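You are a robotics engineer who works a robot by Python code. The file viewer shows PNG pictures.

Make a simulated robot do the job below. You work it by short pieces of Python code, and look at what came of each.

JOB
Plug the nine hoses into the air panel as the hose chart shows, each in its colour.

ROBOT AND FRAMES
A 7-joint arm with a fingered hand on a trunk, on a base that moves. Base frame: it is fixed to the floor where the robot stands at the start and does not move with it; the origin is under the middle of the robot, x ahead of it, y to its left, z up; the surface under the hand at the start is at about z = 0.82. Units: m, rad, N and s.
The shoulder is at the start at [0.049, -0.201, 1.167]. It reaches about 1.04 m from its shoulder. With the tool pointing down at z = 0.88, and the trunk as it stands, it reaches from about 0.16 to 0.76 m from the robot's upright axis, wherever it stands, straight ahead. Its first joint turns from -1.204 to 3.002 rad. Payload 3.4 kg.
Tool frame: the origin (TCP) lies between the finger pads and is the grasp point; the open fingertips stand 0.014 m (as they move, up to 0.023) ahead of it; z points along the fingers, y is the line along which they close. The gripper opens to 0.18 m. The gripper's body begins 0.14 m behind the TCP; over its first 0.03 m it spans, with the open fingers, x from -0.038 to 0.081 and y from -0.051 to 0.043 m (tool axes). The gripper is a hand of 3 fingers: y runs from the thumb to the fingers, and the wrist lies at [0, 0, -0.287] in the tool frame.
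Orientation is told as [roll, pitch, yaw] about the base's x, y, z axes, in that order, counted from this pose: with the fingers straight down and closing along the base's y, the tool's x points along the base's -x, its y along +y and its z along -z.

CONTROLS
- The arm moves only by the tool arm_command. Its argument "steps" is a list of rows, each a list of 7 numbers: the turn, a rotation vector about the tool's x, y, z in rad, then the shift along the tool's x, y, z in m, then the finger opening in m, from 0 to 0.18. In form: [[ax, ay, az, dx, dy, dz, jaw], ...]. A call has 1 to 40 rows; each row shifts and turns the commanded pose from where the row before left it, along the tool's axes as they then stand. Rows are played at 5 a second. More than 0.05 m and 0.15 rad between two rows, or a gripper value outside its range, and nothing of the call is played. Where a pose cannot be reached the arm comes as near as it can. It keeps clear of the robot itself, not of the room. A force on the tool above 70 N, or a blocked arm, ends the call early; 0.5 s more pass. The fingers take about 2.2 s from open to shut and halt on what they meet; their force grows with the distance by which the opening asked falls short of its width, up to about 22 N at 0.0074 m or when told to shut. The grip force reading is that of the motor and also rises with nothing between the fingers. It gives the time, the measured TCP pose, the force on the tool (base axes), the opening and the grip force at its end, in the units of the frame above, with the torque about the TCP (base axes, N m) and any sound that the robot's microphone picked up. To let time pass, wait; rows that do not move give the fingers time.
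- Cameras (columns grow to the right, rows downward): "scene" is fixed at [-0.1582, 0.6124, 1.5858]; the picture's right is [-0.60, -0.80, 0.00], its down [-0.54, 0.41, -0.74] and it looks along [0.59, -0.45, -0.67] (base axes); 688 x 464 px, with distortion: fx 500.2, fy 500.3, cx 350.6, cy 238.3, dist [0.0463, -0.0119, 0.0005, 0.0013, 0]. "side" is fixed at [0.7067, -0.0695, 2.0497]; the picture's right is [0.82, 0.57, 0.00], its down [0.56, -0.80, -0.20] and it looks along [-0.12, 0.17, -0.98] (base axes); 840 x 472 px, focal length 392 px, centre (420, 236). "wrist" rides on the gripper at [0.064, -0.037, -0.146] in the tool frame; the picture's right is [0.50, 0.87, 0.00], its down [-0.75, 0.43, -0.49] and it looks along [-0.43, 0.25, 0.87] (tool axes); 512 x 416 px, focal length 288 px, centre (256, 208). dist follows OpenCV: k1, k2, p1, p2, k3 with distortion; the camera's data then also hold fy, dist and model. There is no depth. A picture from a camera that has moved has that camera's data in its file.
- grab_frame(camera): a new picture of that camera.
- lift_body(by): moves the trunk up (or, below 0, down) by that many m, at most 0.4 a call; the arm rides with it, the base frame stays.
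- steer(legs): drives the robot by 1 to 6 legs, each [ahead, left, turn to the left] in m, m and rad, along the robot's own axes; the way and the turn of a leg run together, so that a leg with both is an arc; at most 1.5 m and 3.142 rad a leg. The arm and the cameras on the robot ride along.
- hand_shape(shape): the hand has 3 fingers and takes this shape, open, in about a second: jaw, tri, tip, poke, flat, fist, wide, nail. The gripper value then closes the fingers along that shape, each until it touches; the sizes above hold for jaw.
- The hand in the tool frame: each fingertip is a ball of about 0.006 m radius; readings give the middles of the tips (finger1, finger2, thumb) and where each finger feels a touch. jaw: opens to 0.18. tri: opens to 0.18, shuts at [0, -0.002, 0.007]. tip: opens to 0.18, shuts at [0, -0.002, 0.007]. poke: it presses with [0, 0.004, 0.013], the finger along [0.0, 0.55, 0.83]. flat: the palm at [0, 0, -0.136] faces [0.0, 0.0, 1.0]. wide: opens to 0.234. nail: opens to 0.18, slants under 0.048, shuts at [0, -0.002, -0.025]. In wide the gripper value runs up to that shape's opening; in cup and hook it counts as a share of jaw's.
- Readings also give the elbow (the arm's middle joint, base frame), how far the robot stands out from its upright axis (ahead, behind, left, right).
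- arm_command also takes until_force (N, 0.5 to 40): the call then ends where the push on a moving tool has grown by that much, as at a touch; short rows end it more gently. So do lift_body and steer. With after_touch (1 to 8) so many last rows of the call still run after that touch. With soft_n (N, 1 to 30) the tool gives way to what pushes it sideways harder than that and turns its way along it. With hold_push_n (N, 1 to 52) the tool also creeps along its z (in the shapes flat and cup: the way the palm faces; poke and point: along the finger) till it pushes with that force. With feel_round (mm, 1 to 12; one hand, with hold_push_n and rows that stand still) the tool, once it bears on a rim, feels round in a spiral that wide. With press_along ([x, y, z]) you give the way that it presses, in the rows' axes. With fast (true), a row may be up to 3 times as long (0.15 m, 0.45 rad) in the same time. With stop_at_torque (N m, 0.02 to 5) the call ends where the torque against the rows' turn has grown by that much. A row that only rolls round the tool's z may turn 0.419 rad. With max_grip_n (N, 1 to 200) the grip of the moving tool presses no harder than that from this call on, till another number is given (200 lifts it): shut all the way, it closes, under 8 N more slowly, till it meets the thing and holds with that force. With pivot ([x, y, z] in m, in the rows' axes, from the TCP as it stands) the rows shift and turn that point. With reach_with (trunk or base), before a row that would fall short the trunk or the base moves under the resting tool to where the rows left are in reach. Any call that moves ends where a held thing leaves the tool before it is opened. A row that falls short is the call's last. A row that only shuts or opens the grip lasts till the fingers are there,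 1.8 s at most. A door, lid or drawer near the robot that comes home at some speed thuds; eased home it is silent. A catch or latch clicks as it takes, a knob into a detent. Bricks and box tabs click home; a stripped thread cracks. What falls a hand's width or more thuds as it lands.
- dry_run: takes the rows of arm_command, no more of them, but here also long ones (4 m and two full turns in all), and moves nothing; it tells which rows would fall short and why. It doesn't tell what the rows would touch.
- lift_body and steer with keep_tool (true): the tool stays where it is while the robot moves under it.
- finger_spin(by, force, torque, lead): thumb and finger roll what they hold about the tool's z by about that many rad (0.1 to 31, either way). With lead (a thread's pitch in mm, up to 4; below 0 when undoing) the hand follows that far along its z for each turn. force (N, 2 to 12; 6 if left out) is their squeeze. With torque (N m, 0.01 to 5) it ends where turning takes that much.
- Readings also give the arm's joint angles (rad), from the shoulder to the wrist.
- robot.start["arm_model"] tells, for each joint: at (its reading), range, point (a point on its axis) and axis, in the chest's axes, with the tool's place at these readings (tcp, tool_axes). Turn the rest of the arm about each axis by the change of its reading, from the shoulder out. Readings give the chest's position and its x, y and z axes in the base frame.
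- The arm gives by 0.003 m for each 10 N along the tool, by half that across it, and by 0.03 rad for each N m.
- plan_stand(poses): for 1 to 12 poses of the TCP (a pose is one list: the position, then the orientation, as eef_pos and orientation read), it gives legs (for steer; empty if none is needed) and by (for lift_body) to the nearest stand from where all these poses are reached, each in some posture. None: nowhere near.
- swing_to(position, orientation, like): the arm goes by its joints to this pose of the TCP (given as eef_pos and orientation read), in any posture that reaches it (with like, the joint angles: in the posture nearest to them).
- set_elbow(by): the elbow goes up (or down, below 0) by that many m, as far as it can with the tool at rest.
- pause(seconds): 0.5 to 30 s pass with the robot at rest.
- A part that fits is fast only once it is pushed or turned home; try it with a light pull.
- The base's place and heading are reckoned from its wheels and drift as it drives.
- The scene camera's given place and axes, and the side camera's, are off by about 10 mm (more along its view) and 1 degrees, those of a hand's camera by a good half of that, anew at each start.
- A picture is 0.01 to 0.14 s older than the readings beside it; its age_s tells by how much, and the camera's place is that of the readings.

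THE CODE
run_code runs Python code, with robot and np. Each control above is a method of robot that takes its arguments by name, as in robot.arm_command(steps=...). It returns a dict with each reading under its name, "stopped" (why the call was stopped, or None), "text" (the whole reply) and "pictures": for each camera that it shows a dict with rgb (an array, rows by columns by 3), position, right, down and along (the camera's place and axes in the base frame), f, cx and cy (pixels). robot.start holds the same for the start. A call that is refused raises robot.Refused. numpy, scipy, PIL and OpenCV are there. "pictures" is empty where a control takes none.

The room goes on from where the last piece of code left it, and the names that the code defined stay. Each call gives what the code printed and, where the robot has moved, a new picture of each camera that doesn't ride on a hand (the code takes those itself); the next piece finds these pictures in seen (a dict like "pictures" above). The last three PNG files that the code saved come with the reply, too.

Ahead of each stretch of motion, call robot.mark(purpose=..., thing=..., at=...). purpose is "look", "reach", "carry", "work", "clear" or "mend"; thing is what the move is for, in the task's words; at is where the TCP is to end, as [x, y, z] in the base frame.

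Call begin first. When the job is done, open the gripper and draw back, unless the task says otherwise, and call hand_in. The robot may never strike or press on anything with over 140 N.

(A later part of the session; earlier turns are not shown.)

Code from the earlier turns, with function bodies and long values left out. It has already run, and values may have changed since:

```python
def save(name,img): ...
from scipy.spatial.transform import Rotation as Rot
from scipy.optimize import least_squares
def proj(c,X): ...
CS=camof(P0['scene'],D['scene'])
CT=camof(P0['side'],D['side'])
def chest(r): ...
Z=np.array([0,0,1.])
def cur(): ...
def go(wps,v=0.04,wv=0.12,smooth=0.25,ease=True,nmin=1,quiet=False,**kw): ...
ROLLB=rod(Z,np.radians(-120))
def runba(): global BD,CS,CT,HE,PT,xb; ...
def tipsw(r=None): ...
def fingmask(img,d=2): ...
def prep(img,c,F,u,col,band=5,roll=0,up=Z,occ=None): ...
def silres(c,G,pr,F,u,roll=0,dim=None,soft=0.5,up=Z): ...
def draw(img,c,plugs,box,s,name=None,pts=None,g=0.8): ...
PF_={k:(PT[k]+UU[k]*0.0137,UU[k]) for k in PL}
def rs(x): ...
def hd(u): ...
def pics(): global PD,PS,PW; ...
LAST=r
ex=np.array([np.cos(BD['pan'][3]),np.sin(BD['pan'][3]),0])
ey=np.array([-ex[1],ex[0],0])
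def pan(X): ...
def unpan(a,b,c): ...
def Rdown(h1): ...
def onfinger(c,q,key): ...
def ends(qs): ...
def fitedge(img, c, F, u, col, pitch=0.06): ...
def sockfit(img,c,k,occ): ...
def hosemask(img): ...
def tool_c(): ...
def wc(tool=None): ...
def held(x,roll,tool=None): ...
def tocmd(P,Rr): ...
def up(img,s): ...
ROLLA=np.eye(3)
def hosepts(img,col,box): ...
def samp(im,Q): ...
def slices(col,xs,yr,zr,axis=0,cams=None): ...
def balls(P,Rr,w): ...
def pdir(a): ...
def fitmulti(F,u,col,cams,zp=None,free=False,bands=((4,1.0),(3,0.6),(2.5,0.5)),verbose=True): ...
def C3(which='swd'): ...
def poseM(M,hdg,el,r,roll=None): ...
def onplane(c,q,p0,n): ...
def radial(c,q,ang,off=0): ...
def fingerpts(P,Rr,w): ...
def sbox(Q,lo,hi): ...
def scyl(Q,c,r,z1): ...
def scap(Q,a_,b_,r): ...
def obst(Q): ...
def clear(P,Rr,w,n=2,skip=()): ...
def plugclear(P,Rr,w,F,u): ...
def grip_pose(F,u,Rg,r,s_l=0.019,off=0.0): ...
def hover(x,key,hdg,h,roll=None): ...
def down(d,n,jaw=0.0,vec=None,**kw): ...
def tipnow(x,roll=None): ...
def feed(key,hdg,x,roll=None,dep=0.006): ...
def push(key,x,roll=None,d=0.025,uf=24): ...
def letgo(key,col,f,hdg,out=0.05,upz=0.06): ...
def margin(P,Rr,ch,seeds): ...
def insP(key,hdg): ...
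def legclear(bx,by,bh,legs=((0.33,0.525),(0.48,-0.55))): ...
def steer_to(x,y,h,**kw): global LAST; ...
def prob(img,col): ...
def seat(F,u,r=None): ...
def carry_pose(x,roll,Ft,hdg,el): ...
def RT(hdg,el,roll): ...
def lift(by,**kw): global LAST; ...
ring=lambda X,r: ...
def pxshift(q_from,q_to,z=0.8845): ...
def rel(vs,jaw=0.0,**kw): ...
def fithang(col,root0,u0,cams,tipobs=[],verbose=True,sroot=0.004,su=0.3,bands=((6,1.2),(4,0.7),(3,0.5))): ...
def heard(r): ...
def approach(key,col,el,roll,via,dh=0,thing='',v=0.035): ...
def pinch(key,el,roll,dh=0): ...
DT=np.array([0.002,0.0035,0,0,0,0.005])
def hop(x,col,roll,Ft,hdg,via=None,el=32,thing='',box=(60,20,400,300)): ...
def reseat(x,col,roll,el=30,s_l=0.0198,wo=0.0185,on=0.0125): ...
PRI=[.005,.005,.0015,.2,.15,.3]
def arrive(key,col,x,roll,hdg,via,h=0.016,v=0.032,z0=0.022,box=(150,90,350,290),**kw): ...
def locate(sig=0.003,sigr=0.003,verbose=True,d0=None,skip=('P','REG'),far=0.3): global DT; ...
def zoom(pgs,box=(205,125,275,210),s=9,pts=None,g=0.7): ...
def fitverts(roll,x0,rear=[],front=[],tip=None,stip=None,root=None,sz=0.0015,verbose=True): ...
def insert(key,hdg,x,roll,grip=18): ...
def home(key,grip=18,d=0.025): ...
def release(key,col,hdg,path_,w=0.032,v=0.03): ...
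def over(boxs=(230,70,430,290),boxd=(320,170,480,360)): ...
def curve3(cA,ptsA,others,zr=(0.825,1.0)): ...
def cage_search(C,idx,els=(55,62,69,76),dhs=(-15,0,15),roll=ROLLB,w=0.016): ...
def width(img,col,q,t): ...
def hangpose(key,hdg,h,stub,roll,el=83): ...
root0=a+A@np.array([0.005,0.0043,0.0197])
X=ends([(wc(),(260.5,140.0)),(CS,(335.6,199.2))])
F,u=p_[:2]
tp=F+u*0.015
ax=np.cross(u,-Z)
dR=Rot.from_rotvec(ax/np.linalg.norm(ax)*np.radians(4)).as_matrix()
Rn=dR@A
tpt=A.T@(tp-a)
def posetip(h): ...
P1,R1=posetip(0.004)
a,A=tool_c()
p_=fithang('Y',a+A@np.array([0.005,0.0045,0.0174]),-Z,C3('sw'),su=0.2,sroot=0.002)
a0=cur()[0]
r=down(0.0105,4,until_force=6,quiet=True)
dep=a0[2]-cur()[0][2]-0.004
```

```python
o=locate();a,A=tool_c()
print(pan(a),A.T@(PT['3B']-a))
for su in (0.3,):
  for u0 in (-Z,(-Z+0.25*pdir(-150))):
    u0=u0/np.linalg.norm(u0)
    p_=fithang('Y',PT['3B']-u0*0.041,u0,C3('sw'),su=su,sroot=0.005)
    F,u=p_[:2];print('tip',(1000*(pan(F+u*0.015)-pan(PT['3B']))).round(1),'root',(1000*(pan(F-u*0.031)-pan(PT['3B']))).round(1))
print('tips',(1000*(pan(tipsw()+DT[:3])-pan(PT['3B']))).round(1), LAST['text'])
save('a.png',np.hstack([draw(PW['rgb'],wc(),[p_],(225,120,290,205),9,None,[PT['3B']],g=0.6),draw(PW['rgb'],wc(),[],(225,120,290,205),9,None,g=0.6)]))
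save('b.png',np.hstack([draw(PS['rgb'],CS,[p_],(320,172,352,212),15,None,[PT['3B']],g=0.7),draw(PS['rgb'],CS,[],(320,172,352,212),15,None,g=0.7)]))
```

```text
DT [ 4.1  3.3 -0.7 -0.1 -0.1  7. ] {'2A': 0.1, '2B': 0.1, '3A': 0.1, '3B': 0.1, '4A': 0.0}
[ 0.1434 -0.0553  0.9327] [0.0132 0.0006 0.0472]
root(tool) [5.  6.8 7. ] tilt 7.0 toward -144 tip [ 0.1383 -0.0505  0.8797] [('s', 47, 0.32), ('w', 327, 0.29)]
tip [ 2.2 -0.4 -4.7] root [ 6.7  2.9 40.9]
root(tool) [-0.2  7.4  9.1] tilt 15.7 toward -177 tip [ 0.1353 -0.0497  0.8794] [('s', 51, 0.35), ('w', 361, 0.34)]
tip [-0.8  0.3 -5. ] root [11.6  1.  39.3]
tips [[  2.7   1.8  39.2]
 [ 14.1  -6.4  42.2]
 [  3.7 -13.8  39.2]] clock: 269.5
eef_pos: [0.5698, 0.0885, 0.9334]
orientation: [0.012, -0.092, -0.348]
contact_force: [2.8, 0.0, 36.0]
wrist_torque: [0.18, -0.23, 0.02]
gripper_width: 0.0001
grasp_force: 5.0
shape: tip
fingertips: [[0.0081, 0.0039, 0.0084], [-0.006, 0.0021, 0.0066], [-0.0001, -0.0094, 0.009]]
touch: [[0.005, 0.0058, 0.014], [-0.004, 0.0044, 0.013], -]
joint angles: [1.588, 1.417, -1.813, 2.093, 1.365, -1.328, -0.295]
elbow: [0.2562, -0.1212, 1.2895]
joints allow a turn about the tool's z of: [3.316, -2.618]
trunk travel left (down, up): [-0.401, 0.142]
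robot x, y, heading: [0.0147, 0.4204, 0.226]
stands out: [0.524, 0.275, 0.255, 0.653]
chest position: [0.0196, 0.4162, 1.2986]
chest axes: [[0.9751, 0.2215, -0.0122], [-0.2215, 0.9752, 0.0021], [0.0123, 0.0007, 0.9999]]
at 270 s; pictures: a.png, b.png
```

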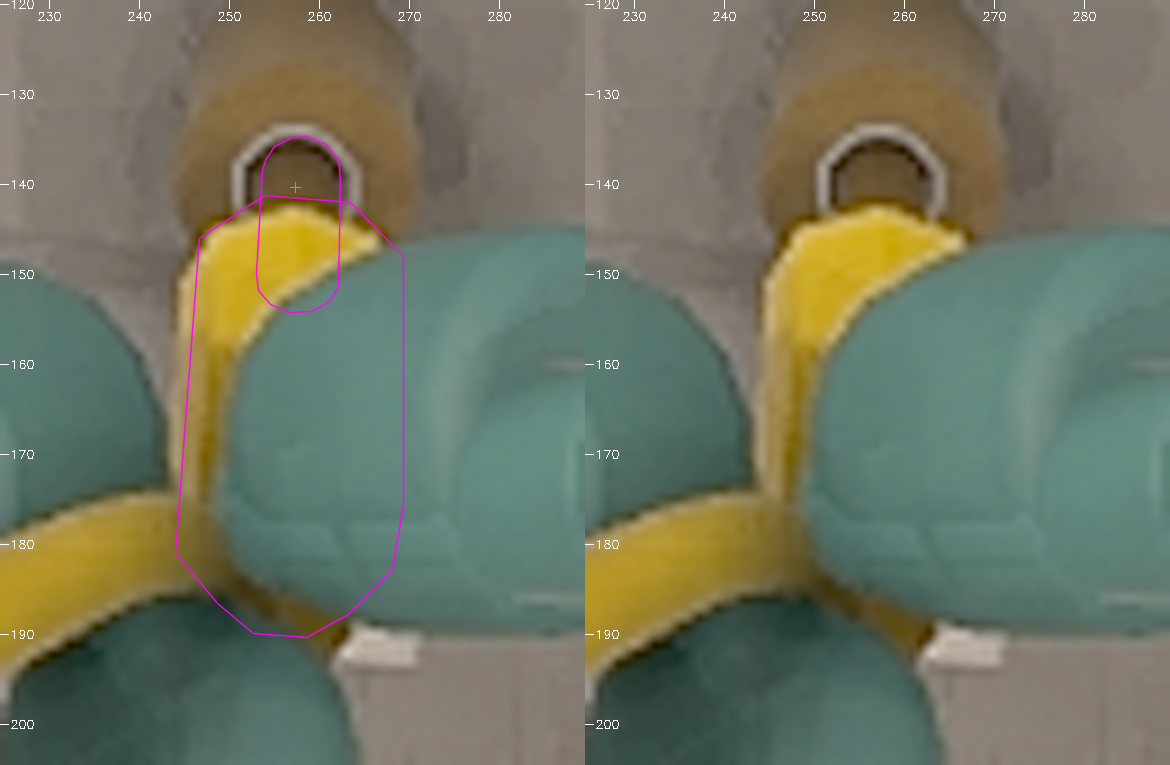

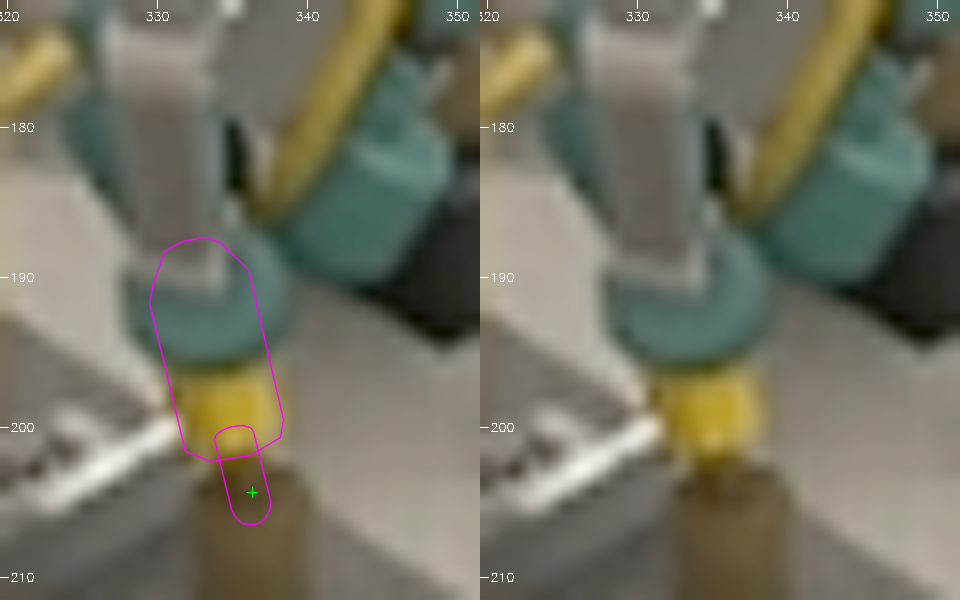

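```python
robot.mark(purpose='mend',thing='stand the cocked plug upright in socket 3B',at=[float(v) for v in cur()[0]-ex*0.010])
a0=cur()[0]
r=rel([Z*0.006,Z*0.006-ex*0.001,Z*0.003-ex*0.003,-ex*0.003],quiet=True);print(r['contact_force'],(1000*(pan(cur()[0])-pan(a0))).round(1),r['fingertips'],r['grasp_force'],heard(r),[l for l in r['text'].split('\n') if 'touch' in l])
pics();locate()
def lean(key,col,u0=-Z,dep=0.005,su=0.3):
    u0=u0/np.linalg.norm(u0)
    p_=fithang(col,PT[key]-u0*(0.046-dep),u0,C3('sw'),su=su,sroot=0.005,verbose=False)
    F,u=p_[:2];print('tip',(1000*(pan(F+u*0.015)-pan(PT[key]))).round(1),'root',(1000*(pan(F-u*0.031)-pan(PT[key]))).round(1),'tips',(1000*(pan(tipsw()+DT[:3])-pan(PT[key]))).round(1).tolist())
    q=proj(CS,PT[key]).astype(int);qw=proj(wc(),PT[key]).astype(int);bw=(qw[0]-33,qw[1]-20,qw[0]+33,qw[1]+65);bs=(q[0]-16,q[1]-32,q[0]+16,q[1]+8)
    save('a.png',np.hstack([draw(PW['rgb'],wc(),[p_],bw,9,None,[PT[key]],g=0.6),draw(PW['rgb'],wc(),[],bw,9,None,g=0.6)]))
    save('b.png',np.hstack([draw(PS['rgb'],CS,[p_],bs,15,None,[PT[key]],g=0.7),draw(PS['rgb'],CS,[],bs,15,None,g=0.7)]))
    return p_
p_=lean('3B','Y')
```

```text
[0.8, -0.5, 13.7] [-6.8 -2.   1.8] [[0.0081, 0.0039, 0.0084], [-0.006, 0.0021, 0.0066], [0.0006, -0.0075, 0.0092]] 9.4 [] ['touch: [-, [-0.0029, 0.0049, 0.0126], -]']
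DT [ 2.6  3.3 -0.3 -0.  -0.1  6. ] {'2A': 0.1, '2B': 0.2, '3A': 0.1, '4A': 0.1}
tip [ 1.5  3.6 -3. ] root [ 5.6 -6.1 41.8] tips [[-5.7, 0.0, 41.5], [5.7, -8.2, 44.3], [-4.5, -13.6, 41.2]]
at 271 s; pictures: scene, side, a.png, b.png
```

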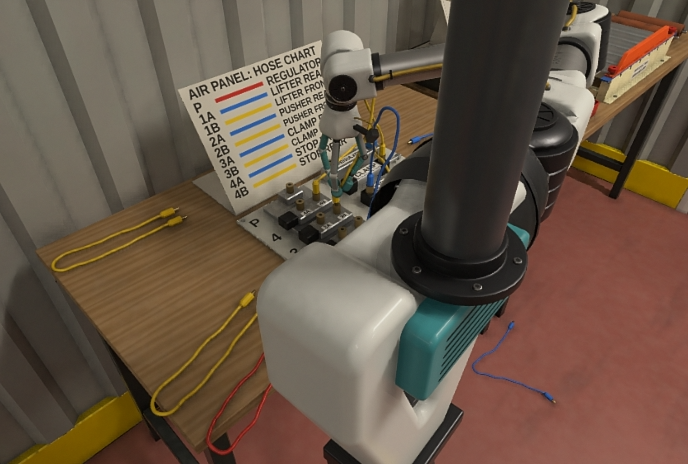

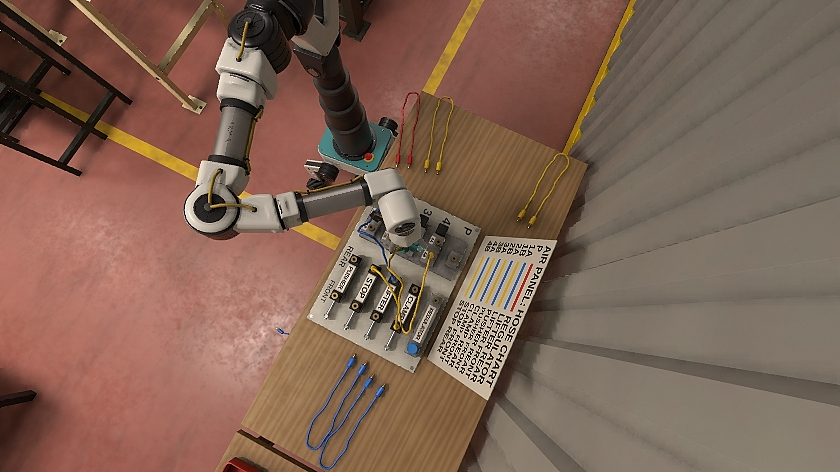

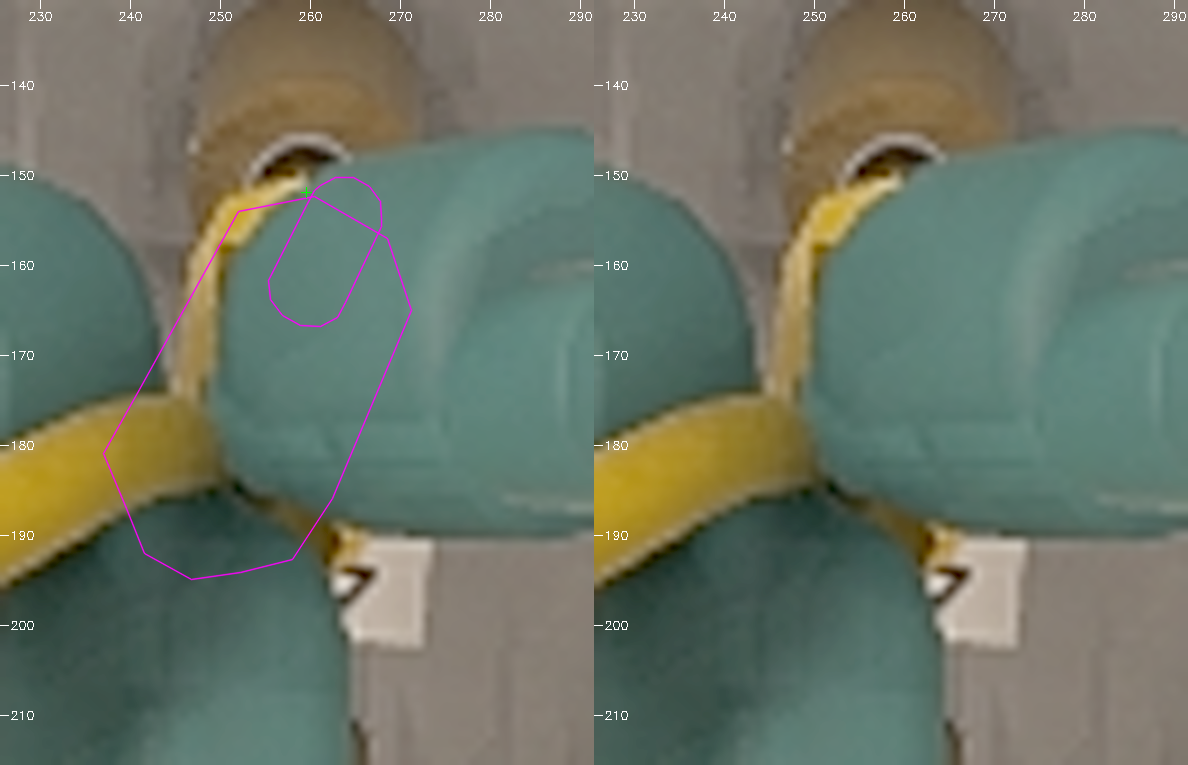

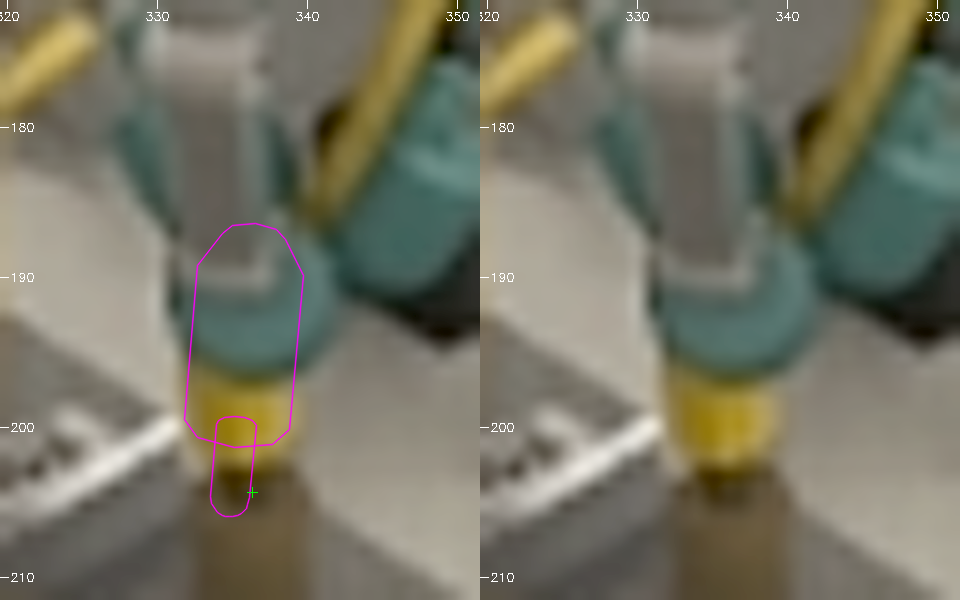

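```python
def lean(key,col,t0=(0,0),dep=0.005,show_=True):
    upv=np.array([1.,0,0]);piv=PT[key]-Z*0.001
    def mk(x):
        u=-(Z+ex*x[0]+ey*x[1]);u/=np.linalg.norm(u);return piv-u*(0.016-x[2]),u
    best_=None
    for sp in (-0.25,0,0.25):
        x0=np.array([t0[0],t0[1],dep,sp]);x=x0.copy()
        for b,soft in ((6,1.2),(4,0.7),(3,0.5)):
            dat=[(c,)+prep(im,c,*mk(x),col,band=b*(1 if k=='w' else 0.5),roll=x[3],up=upv,occ=fingmask(im,1))+(k,) for c,im,k in C3('sw')]
            f=lambda y:np.concatenate([silres(c,G,pr,*mk(y),y[3],soft=soft,up=upv)/(0.5 if k=='w' else 0.25) for c,G,pr,k in dat]+[(y-x0)/[0.2,0.2,0.003,0.3]])
            s=least_squares(f,x,loss='soft_l1',x_scale=[.03,.03,.001,.1]);x=s.x
        F,u=mk(x);print('dep %.1f'%(x[2]*1000),'root',(1000*(pan(F-u*0.031)-pan(PT[key]))).round(1),'cost',round(s.cost/len(s.fun),3))
        if best_ is None or s.cost/len(s.fun)<best_[0]: best_=(s.cost/len(s.fun),(F,u,x[3],upv))
    p_=best_[1]
    print('tips',(1000*(pan(tipsw()+DT[:3])-pan(PT[key]))).round(1).tolist())
    q=proj(CS,PT[key]).astype(int);qw=proj(wc(),PT[key]).astype(int);bw=(qw[0]-33,qw[1]-20,qw[0]+33,qw[1]+65);bs=(q[0]-16,q[1]-32,q[0]+16,q[1]+8)
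    save('a.png',np.hstack([draw(PW['rgb'],wc(),[p_],bw,9,None,[PT[key]],g=0.6),draw(PW['rgb'],wc(),[],bw,9,None,g=0.6)]))
    save('b.png',np.hstack([draw(PS['rgb'],CS,[p_],bs,15,None,[PT[key]],g=0.7),draw(PS['rgb'],CS,[],bs,15,None,g=0.7)]))
    return p_
p_=lean('3B','Y',(0.07,0))
```

```text
dep 4.2 root [ 1.8  1.6 41.7] cost 0.324
dep 4.6 root [ 3.1  0.3 41.3] cost 0.333
dep 4.1 root [ 1.6  1.6 41.8] cost 0.324
tips [[-5.7, 0.0, 41.5], [5.7, -8.2, 44.3], [-4.5, -13.6, 41.2]]
at 271 s; pictures: a.png, b.png
```

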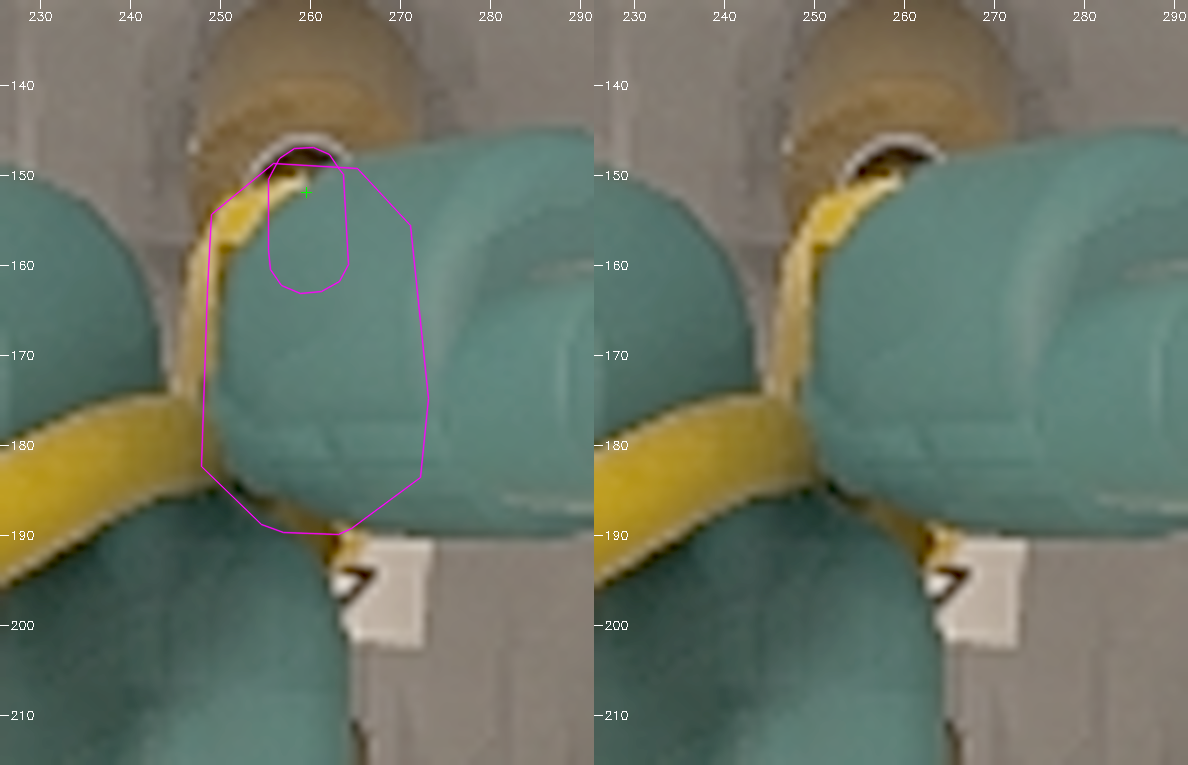

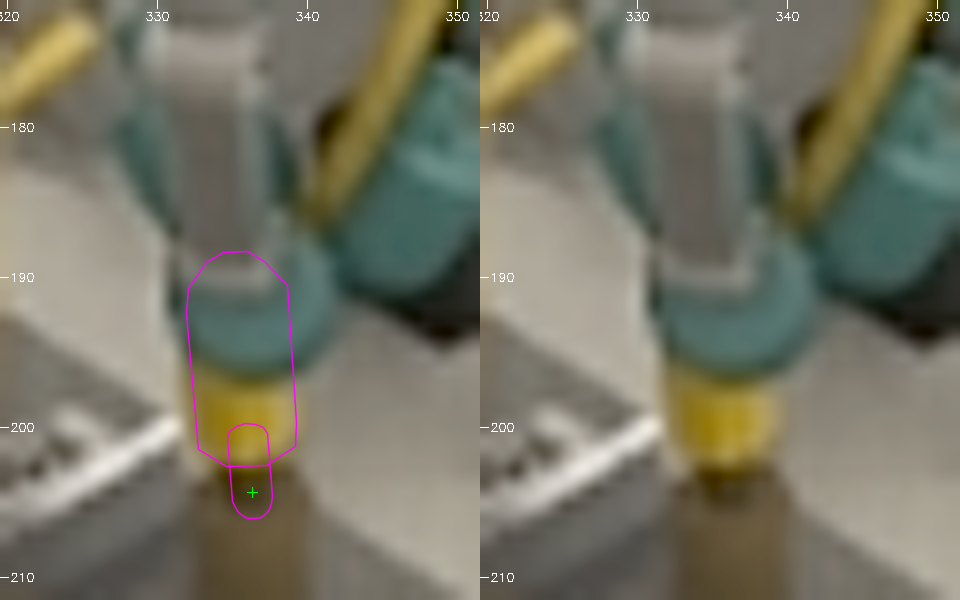

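```python
robot.mark(purpose='work',thing='push the plug into socket 3B',at=[float(v) for v in cur()[0]-ex*0.004-Z*0.011])
a0=cur()[0]
r=rel([-ex*0.002,-ex*0.0018,-Z*0.003],quiet=True,max_grip_n=13);print(r['contact_force'],(1000*(pan(cur()[0])-pan(a0))).round(1),heard(r),[l for l in r['text'].split('\n') if 'touch' in l])
if not heard(r):
    r=rel([-Z*0.004-np.array([0.0003,0.0002,0])]*4,until_force=20,quiet=True);print(r['contact_force'],(1000*(pan(cur()[0])-pan(a0))).round(1),r['stopped'],heard(r))
pics();locate();p_=lean('3B','Y',(0,0),dep=0.012)
```

```text
[-0.8, -1.1, 11.8] [-4.8 -0.1 -4.1] [] ['touch: [-, [-0.0028, 0.0034, 0.0126], -]']
[-1.7, -1.5, 30.6] [ -6.2  -0.5 -10.3] None ['heard: snap']
DT [ 2.6  3.8  0.   0.  -0.1  5.9] {'2A': 0.1, '2B': 0.1, '4A': 0.0}
dep 15.3 root [-11.2   8.1  27.6] cost 0.22
dep 18.7 root [-1.6 -1.8 27.2] cost 0.441
dep 17.8 root [-4.1 -0.4 27.9] cost 0.406
tips [[-12.2, -1.4, 32.2], [-2.3, -8.8, 35.8], [-10.8, -14.7, 32.7]]
at 273 s; pictures: scene, side, a.png, b.png
```

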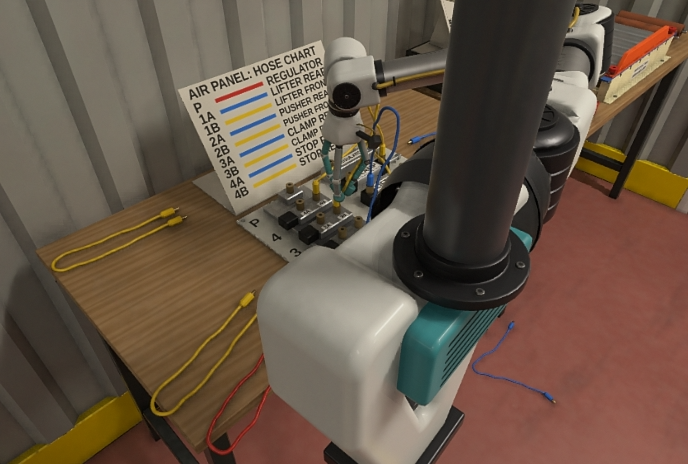

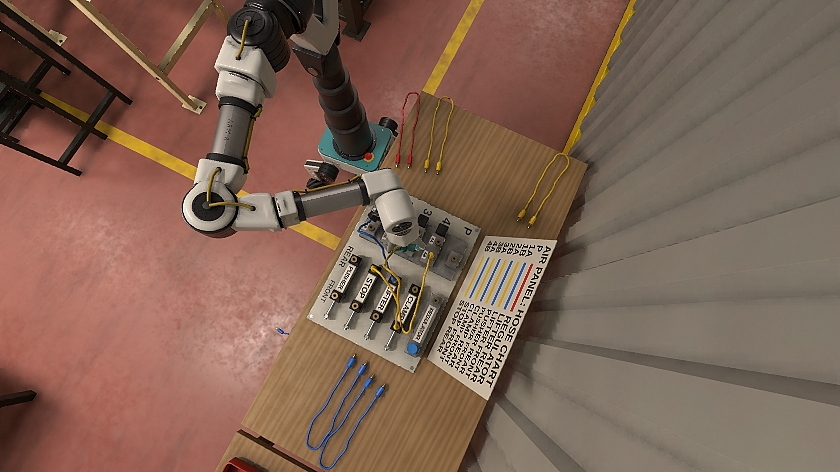

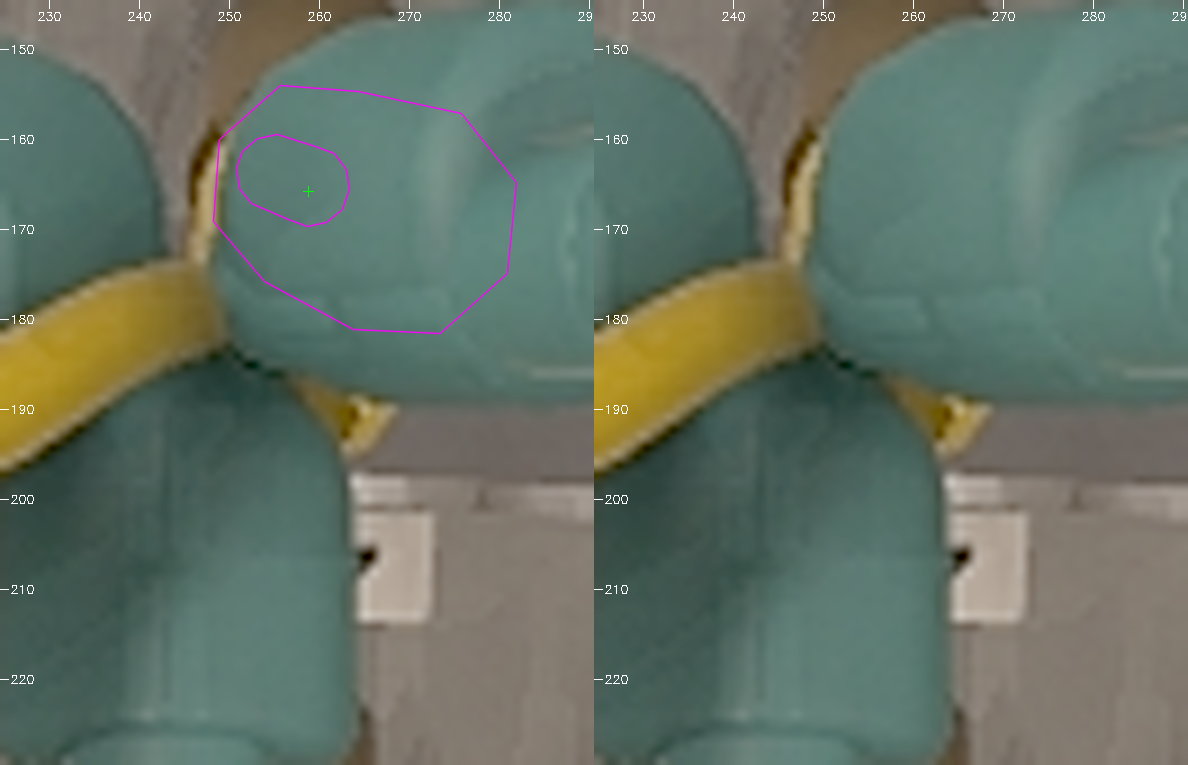

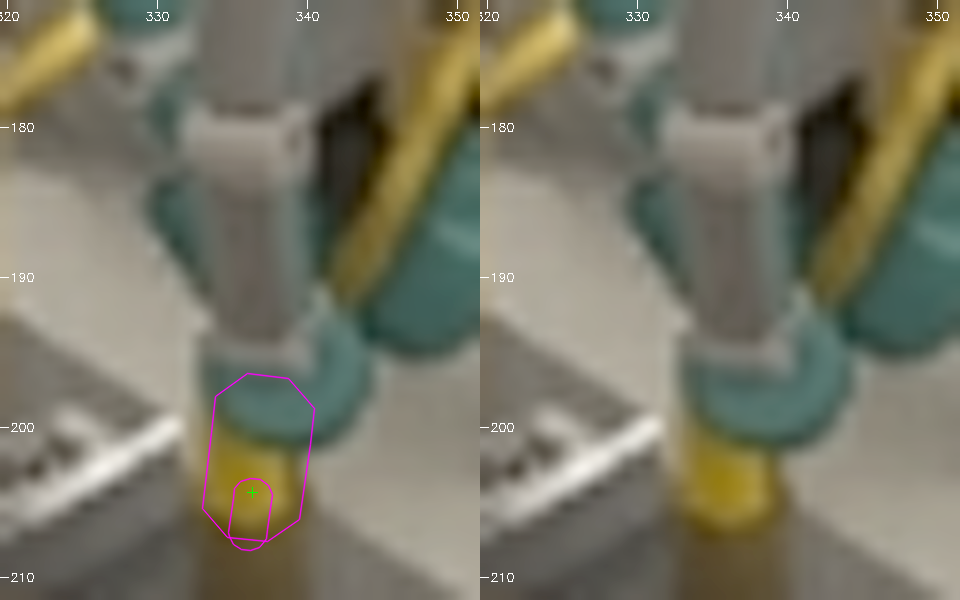

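```python
release('3B','Y',122,[(pdir(118)*0.03+Z*0.045,None),(pdir(108)*0.10+Z*0.07,RT(-95,80,ROLLA))],w=0.03)
over();print(pan(cur()[0]))
```

```text
eased [-0.5, 0.3, 5.4] []
[0.0, 0.3, 0.4] None []
[0.0924 0.0348 0.9933]
at 279 s; pictures: scene, side, a.png
```

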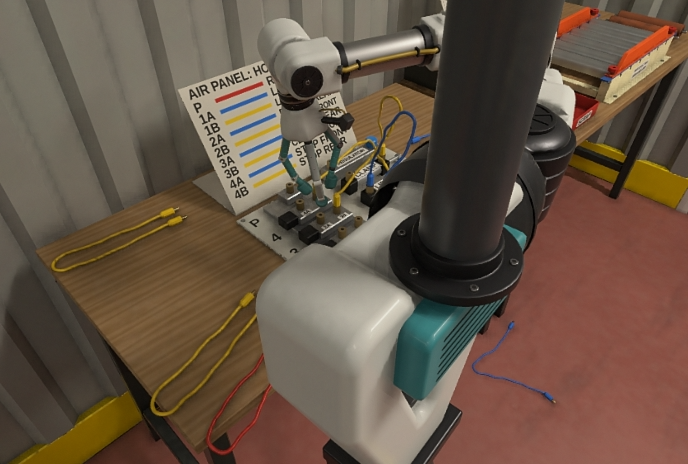

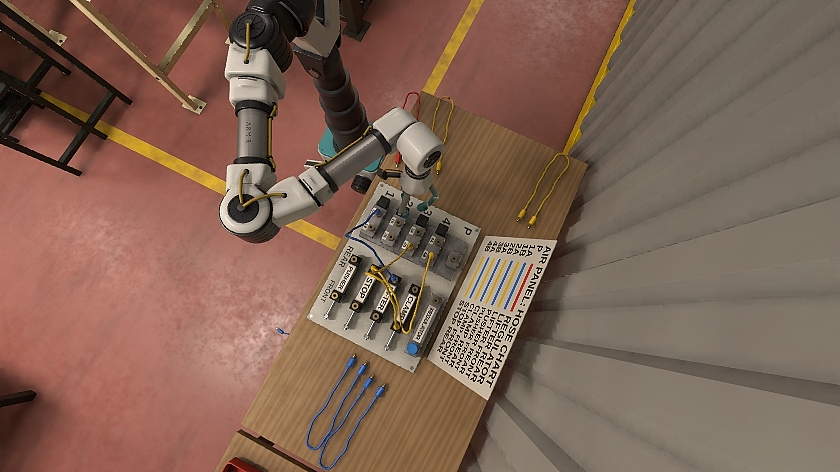

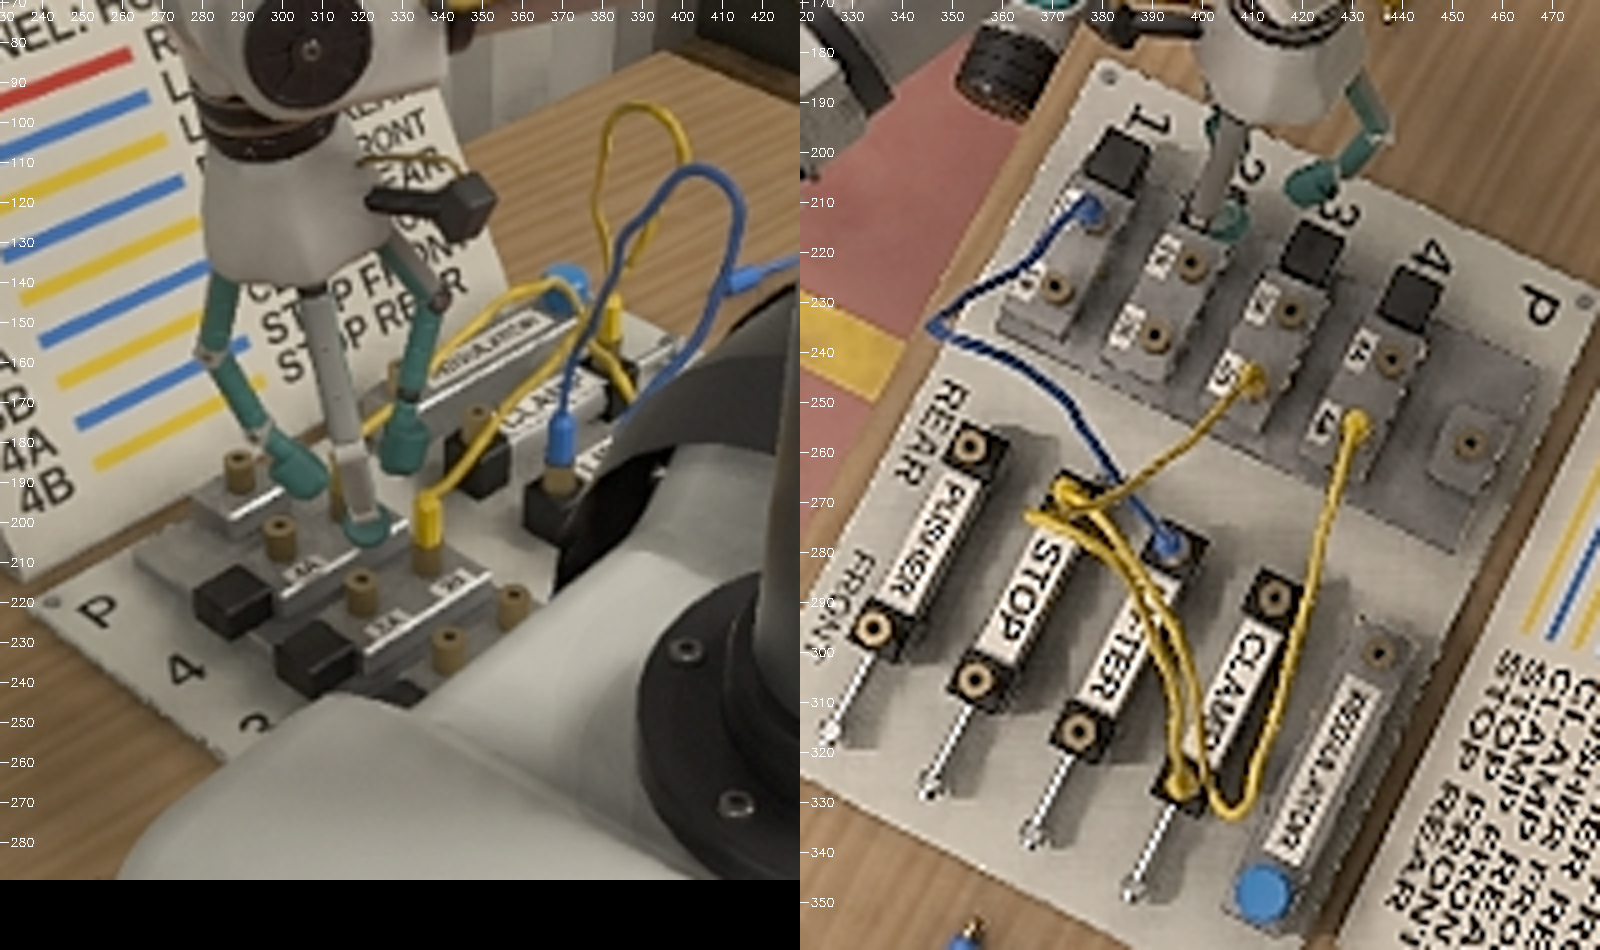

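```python
for k in ('Y1a','Y1b','Ra','Rb','Y4a','Y4b'): print(k,pan(PF_[k][0]).round(4),round(hd(PF_[k][1])-hd(ex)))
bs=[(370.5,176),(373.8,155),(380,140),(386,128.8),(395,117.5),(403.8,112.5),(412.5,116),(415,125),(410.5,142.5),(402.5,157.5),(387.5,173.8)]
bd=[(393.6,279),(386,268),(373,250),(360,240),(349,237),(347,234.4),(353,228),(366,222),(377.6,212)]
ys=[(337.5,193.8),(352.5,180),(370,161),(382.5,140),(380,123.8),(382.5,101),(388.8,96),(397.5,101),(401,110),(393.8,120),(385,137.5),(383,147.5)]
yd=[(410.4,246),(398,257),(386,268),(375,271.6),(366,272.6),(380,281),(390,296),(395,310),(396,325)]
for s_,d_ in ((bs,bd),(ys,yd)):
    C=curve3(CS,np.array(s_),[(CT,np.array(d_))],zr=(0.9,1.2));print(np.c_[pan(C[:,:3]),C[:,3]].round(3))
print(ROLLA,ROLLB,PRI)
xs=np.array([0,-0.007,0.022,np.radians(18),0,0])
ch=chest(LAST);q0=np.array(LAST['joint angles'])
for key in ('LF','PF','REG'):
  for hh in (-90,-60,-30,0):
    P_,R_=hover(xs,key,hh,0.0,ROLLA);print(key,hh,margin(P_,R_,ch,[q0])[0],pan(P_+R_@[0,0,-0.165]).round(2),pan(P_+R_@[0.066,-0.038,-0.152]).round(2))
```

```text
Y1a [0.0595 0.2166 0.8302] -75
Y1b [0.0988 0.2265 0.8302] -74
Ra [-0.0354  0.1922  0.8302] -69
Rb [0.0022 0.2062 0.8302] -69
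Y4a [0.4022 0.1961 0.8302] -101
Y4b [0.4417 0.1929 0.8302] -99
[[ 0.134 -0.16   0.908  0.077]
 [ 0.123 -0.155  0.974  0.058]
 [ 0.095 -0.14   1.03   0.093]
 [ 0.032 -0.08   1.106  0.12 ]
 [ 0.026 -0.097  1.126  0.058]
 [ 0.031 -0.129  1.122  0.164]
 [ 0.009 -0.129  1.123  0.038]
 [ 0.002 -0.13   1.106  1.749]
 [ 0.006 -0.127  1.068  0.12 ]
 [-0.001 -0.096  1.051  0.101]
 [ 0.01  -0.068  1.021  0.038]]
[[ 0.138 -0.055  0.91   0.097]
 [ 0.127 -0.092  0.935  0.127]
 [ 0.116 -0.136  0.97   0.128]
 [ 0.14  -0.202  0.985  0.073]
 [ 0.158 -0.212  1.015  0.096]
 [ 0.148 -0.204  1.077  0.098]
 [ 0.123 -0.193  1.101  0.145]
 [ 0.096 -0.19   1.1    0.071]
 [ 0.086 -0.191  1.084  1.   ]
 [ 0.101 -0.189  1.055  0.131]
 [ 0.126 -0.194  1.     0.026]
 [ 0.135 -0.2    0.968  0.018]]
[[1. 0. 0.]
 [0. 1. 0.]
 [0. 0. 1.]] [[-0.5    0.866  0.   ]
 [-0.866 -0.5    0.   ]
 [ 0.     0.     1.   ]] [0.005, 0.005, 0.0015, 0.2, 0.15, 0.3]
LF -90 0.57 [ 0.14 -0.33  1.08] [ 0.07 -0.36  1.06]
LF -60 0.46 [ 0.16 -0.32  1.08] [ 0.12 -0.39  1.06]
LF -30 0.39 [ 0.18 -0.31  1.08] [ 0.18 -0.38  1.06]
LF 0 -1 [ 0.19 -0.28  1.08] [ 0.22 -0.35  1.06]
PF -90 0.59 [-0.   -0.33  1.08] [-0.07 -0.36  1.06]
PF -60 0.47 [ 0.03 -0.32  1.08] [-0.02 -0.39  1.06]
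PF -30 0.39 [ 0.04 -0.31  1.08] [ 0.04 -0.38  1.06]
PF 0 0.37 [ 0.05 -0.28  1.08] [ 0.08 -0.35  1.06]
REG -90 0.58 [ 0.27 -0.21  1.08] [ 0.21 -0.24  1.06]
REG -60 0.4 [ 0.3  -0.2   1.08] [ 0.26 -0.27  1.06]
REG -30 -1 [ 0.32 -0.19  1.08] [ 0.31 -0.26  1.06]
REG 0 -1 [ 0.32 -0.16  1.08] [ 0.36 -0.23  1.06]
at 279 s; pictures: none, as the robot has not moved
```

```python
roll=ROLLA;col='Y'
F,u=approach('Y1b',col,42,roll,[(unpan(0.09,0.15,0.96),RT(-82,58,roll),0.03)],thing='yellow hose plug')
```

```text
11 every row is in reach
fingertips at the last pose, as now bent (base frame): [[0.462, 0.369, 0.835], [0.496, 0.385, 0.835], [0.488, 0.357, 0.86]]
err [ 0.6 -1.8  0.2] [0.3, 0.4, 0.8] [1.557, 0.14, -2.253, 1.962, 1.372, -1.791, 0.148]
F [0.0988 0.2283 0.8302] hdg(panel) -74.6 pitch 0.0 rms [('w', 960, 0.26)]
  moved [0.  1.8 0. ]
at 282 s; pictures: scene, side, a.png, b.png
```

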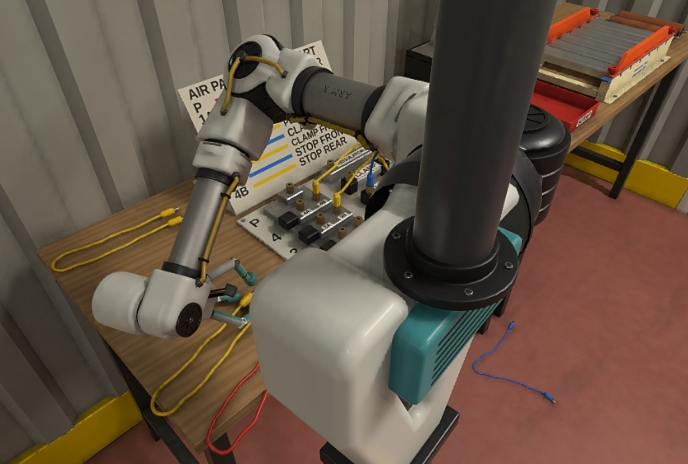

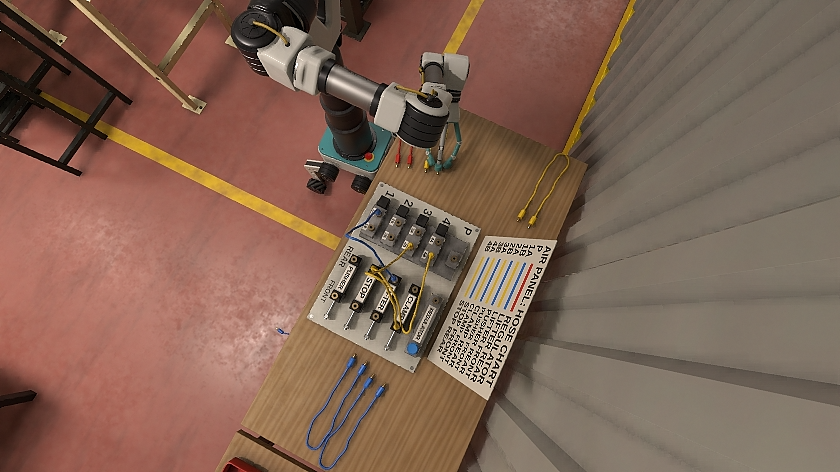

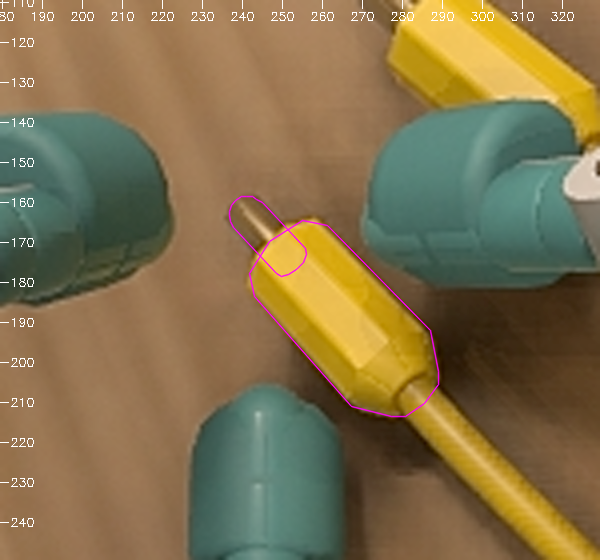

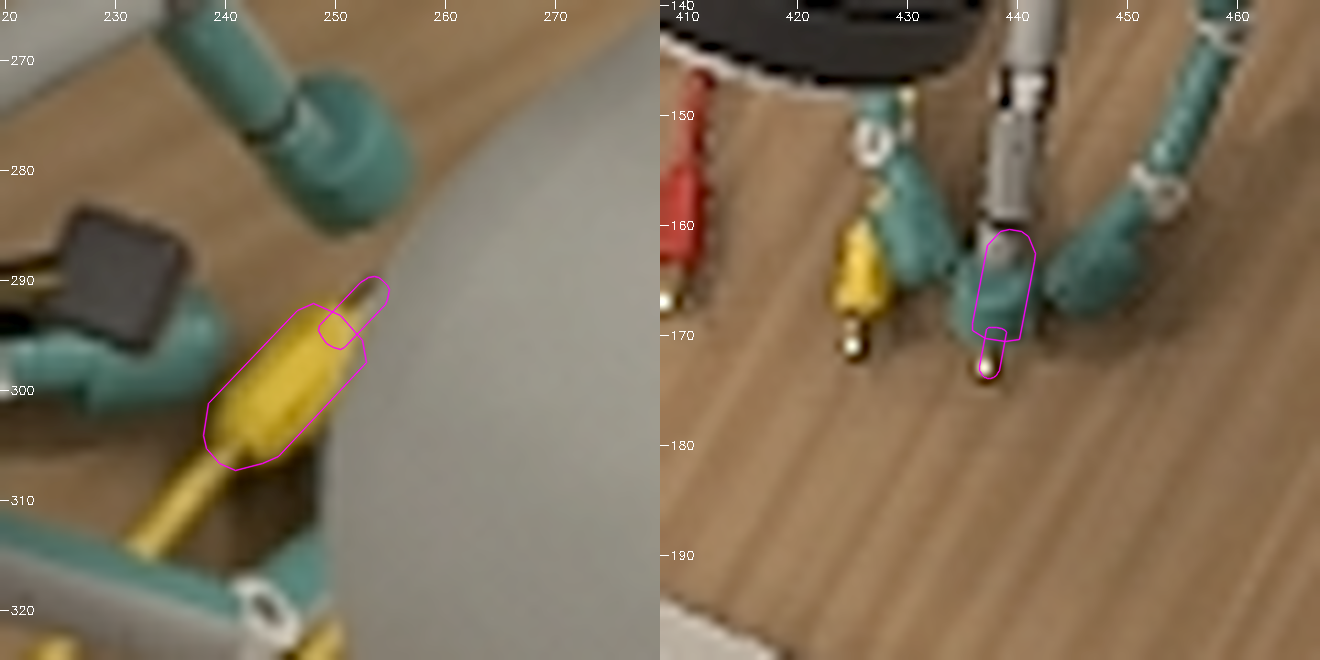

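```python
xh=pinch('Y1b',42,roll)
xh=hop(xh,col,roll,unpan(0.125,0.0975,0.841),-88,thing='yellow hose plug to the plate edge for a firm grip')
```

```text
down F [-0.4, -0.2, 1.9]
  s [20.5 20.7  9.1] d [  2.5   3.1 -12.7] lat [ 13.5 -12.4  -0.8]
pinch 0.0186 4.2 [-0.7, 0.4, 1.8] ['touch: [[0.0087, 0.0064, 0.0073], [-0.0072, 0.0049, 0.0066], [0.0009, -0.0094, 0.0096]]']
  s [20.7 19.   9.2] d [  2.1   2.1 -11.1] lat [ 13.7 -11.5   0.1]
9 every row is in reach
fingertips at the last pose, as now bent (base frame): [[0.515, 0.253, 0.834], [0.539, 0.256, 0.835], [0.529, 0.246, 0.849]]
hop 0.0182 4.5 [-0.9, 0.0, 0.2] [ 1.4 -0.4 -0.8]
x mm [ 1.9 -8.5 22.1] al,yaw,spin [ 37.6   2.4 -19.1] tip [  2.6 -17.6  34. ] sil 0.22 385 tipres [] [] d [12.9 13.  12.5] stations [20.4 21.  11.8]
  s [20.5 21.  11.8] d [  1.9   1.4 -12.3] lat [ 12.7 -12.9  -2. ]
[0.1241 0.0952 0.8381] hdg -90 pitch 5
at 286 s; pictures: scene, side, a.png
```

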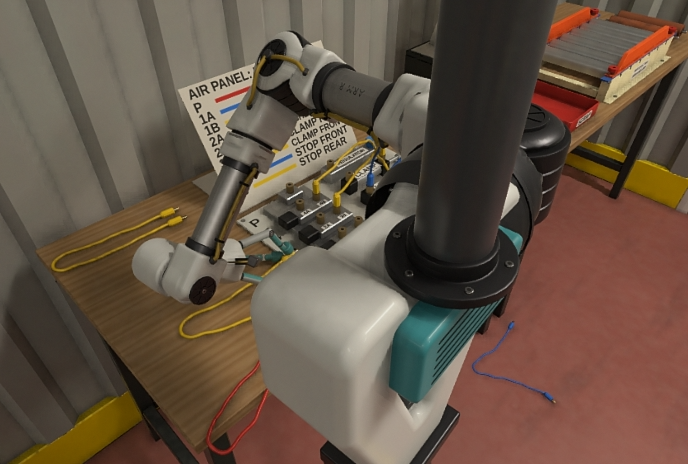

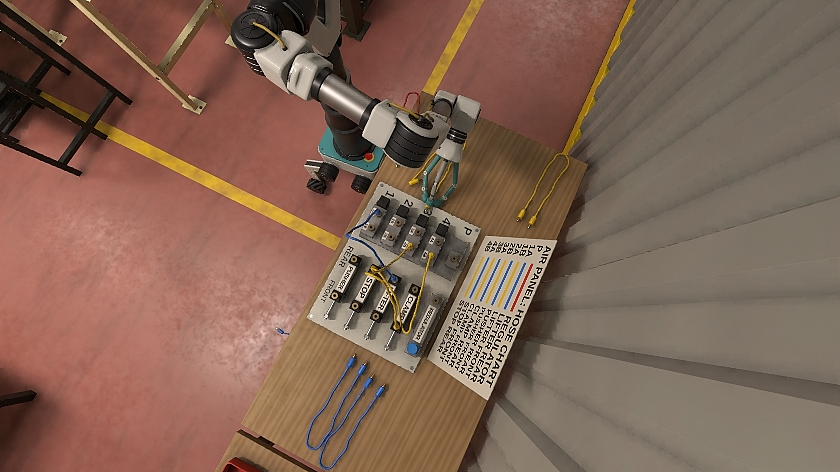

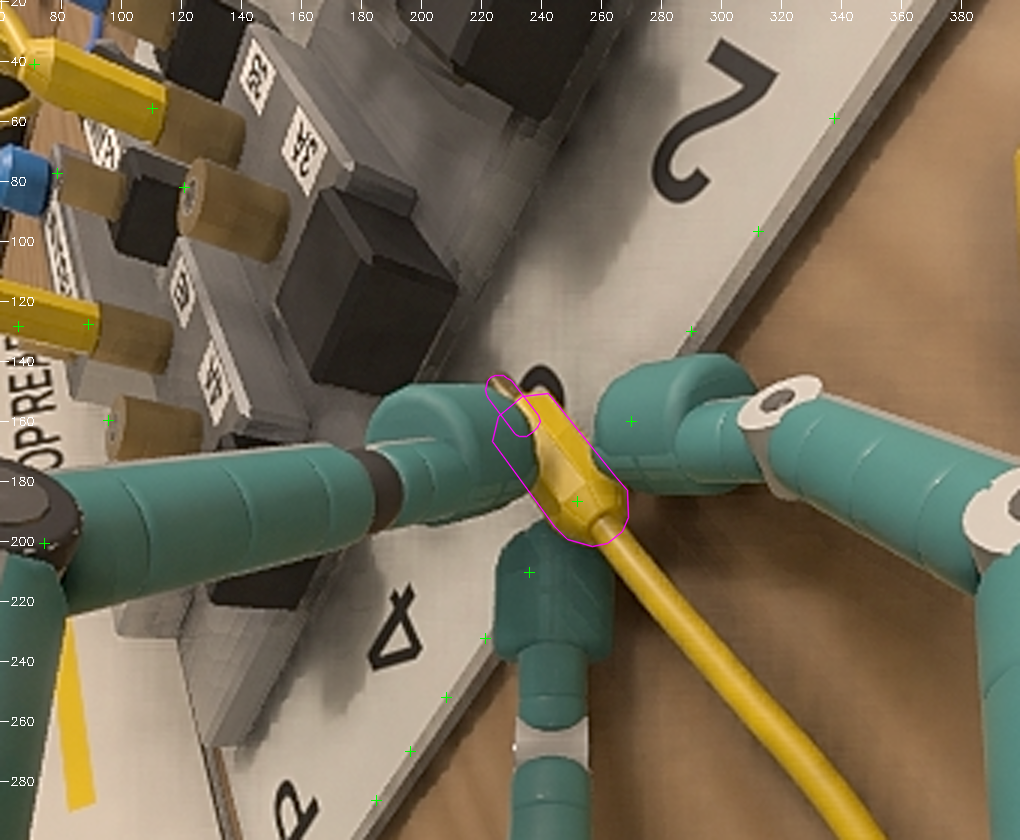

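```python
xh=reseat(xh,col,roll)
draw(PD['rgb'],CT,[],(370,110,480,240),7,'c.png')
```

```text
sunk F [0.0, 1.1, 2.1]
  s [21.4 18.9  8.4] d [  8.8   8.9 -10.7] lat [ 12.5 -10.1  -0.5]
  s [20.7 20.3  9. ] d [  9.3   9.2 -10.8] lat [ 9.5 -8.2  0.5]
['touch: [[0.006, 0.0026, 0.0055], [-0.007, 0.0021, 0.0086], [0.0008, -0.0129, 0.0086]]'] [[0.0096, 0.0062, 0.0065], [-0.0081, 0.0059, 0.0067], [0.0007, -0.017, 0.0066]]
x mm [  2.3 -10.6  23.4] al,yaw,spin [18.9  1.9 -7.4] tip [  2.8 -15.4  37.6] sil 0.21 393 tipres [] [] d [12.1 11.2 11.4] stations [20.  21.6 15.2]
  s [20.  21.5 15.2] d [  9.8   7.5 -11.2] lat [ 7.1 -8.4 -1.8]
[[0.0086, 0.0053, 0.0075], [-0.0069, 0.0033, 0.0057], [0.0, -0.0163, 0.0055]] 8.7 ['touch: [[0.0051, 0.0032, 0.0057], [-0.0042, 0.0018, 0.0045], [-0.0001, -0.0126, 0.0076]]']
at 291 s; pictures: scene, side, a.png, b.png, c.png
```

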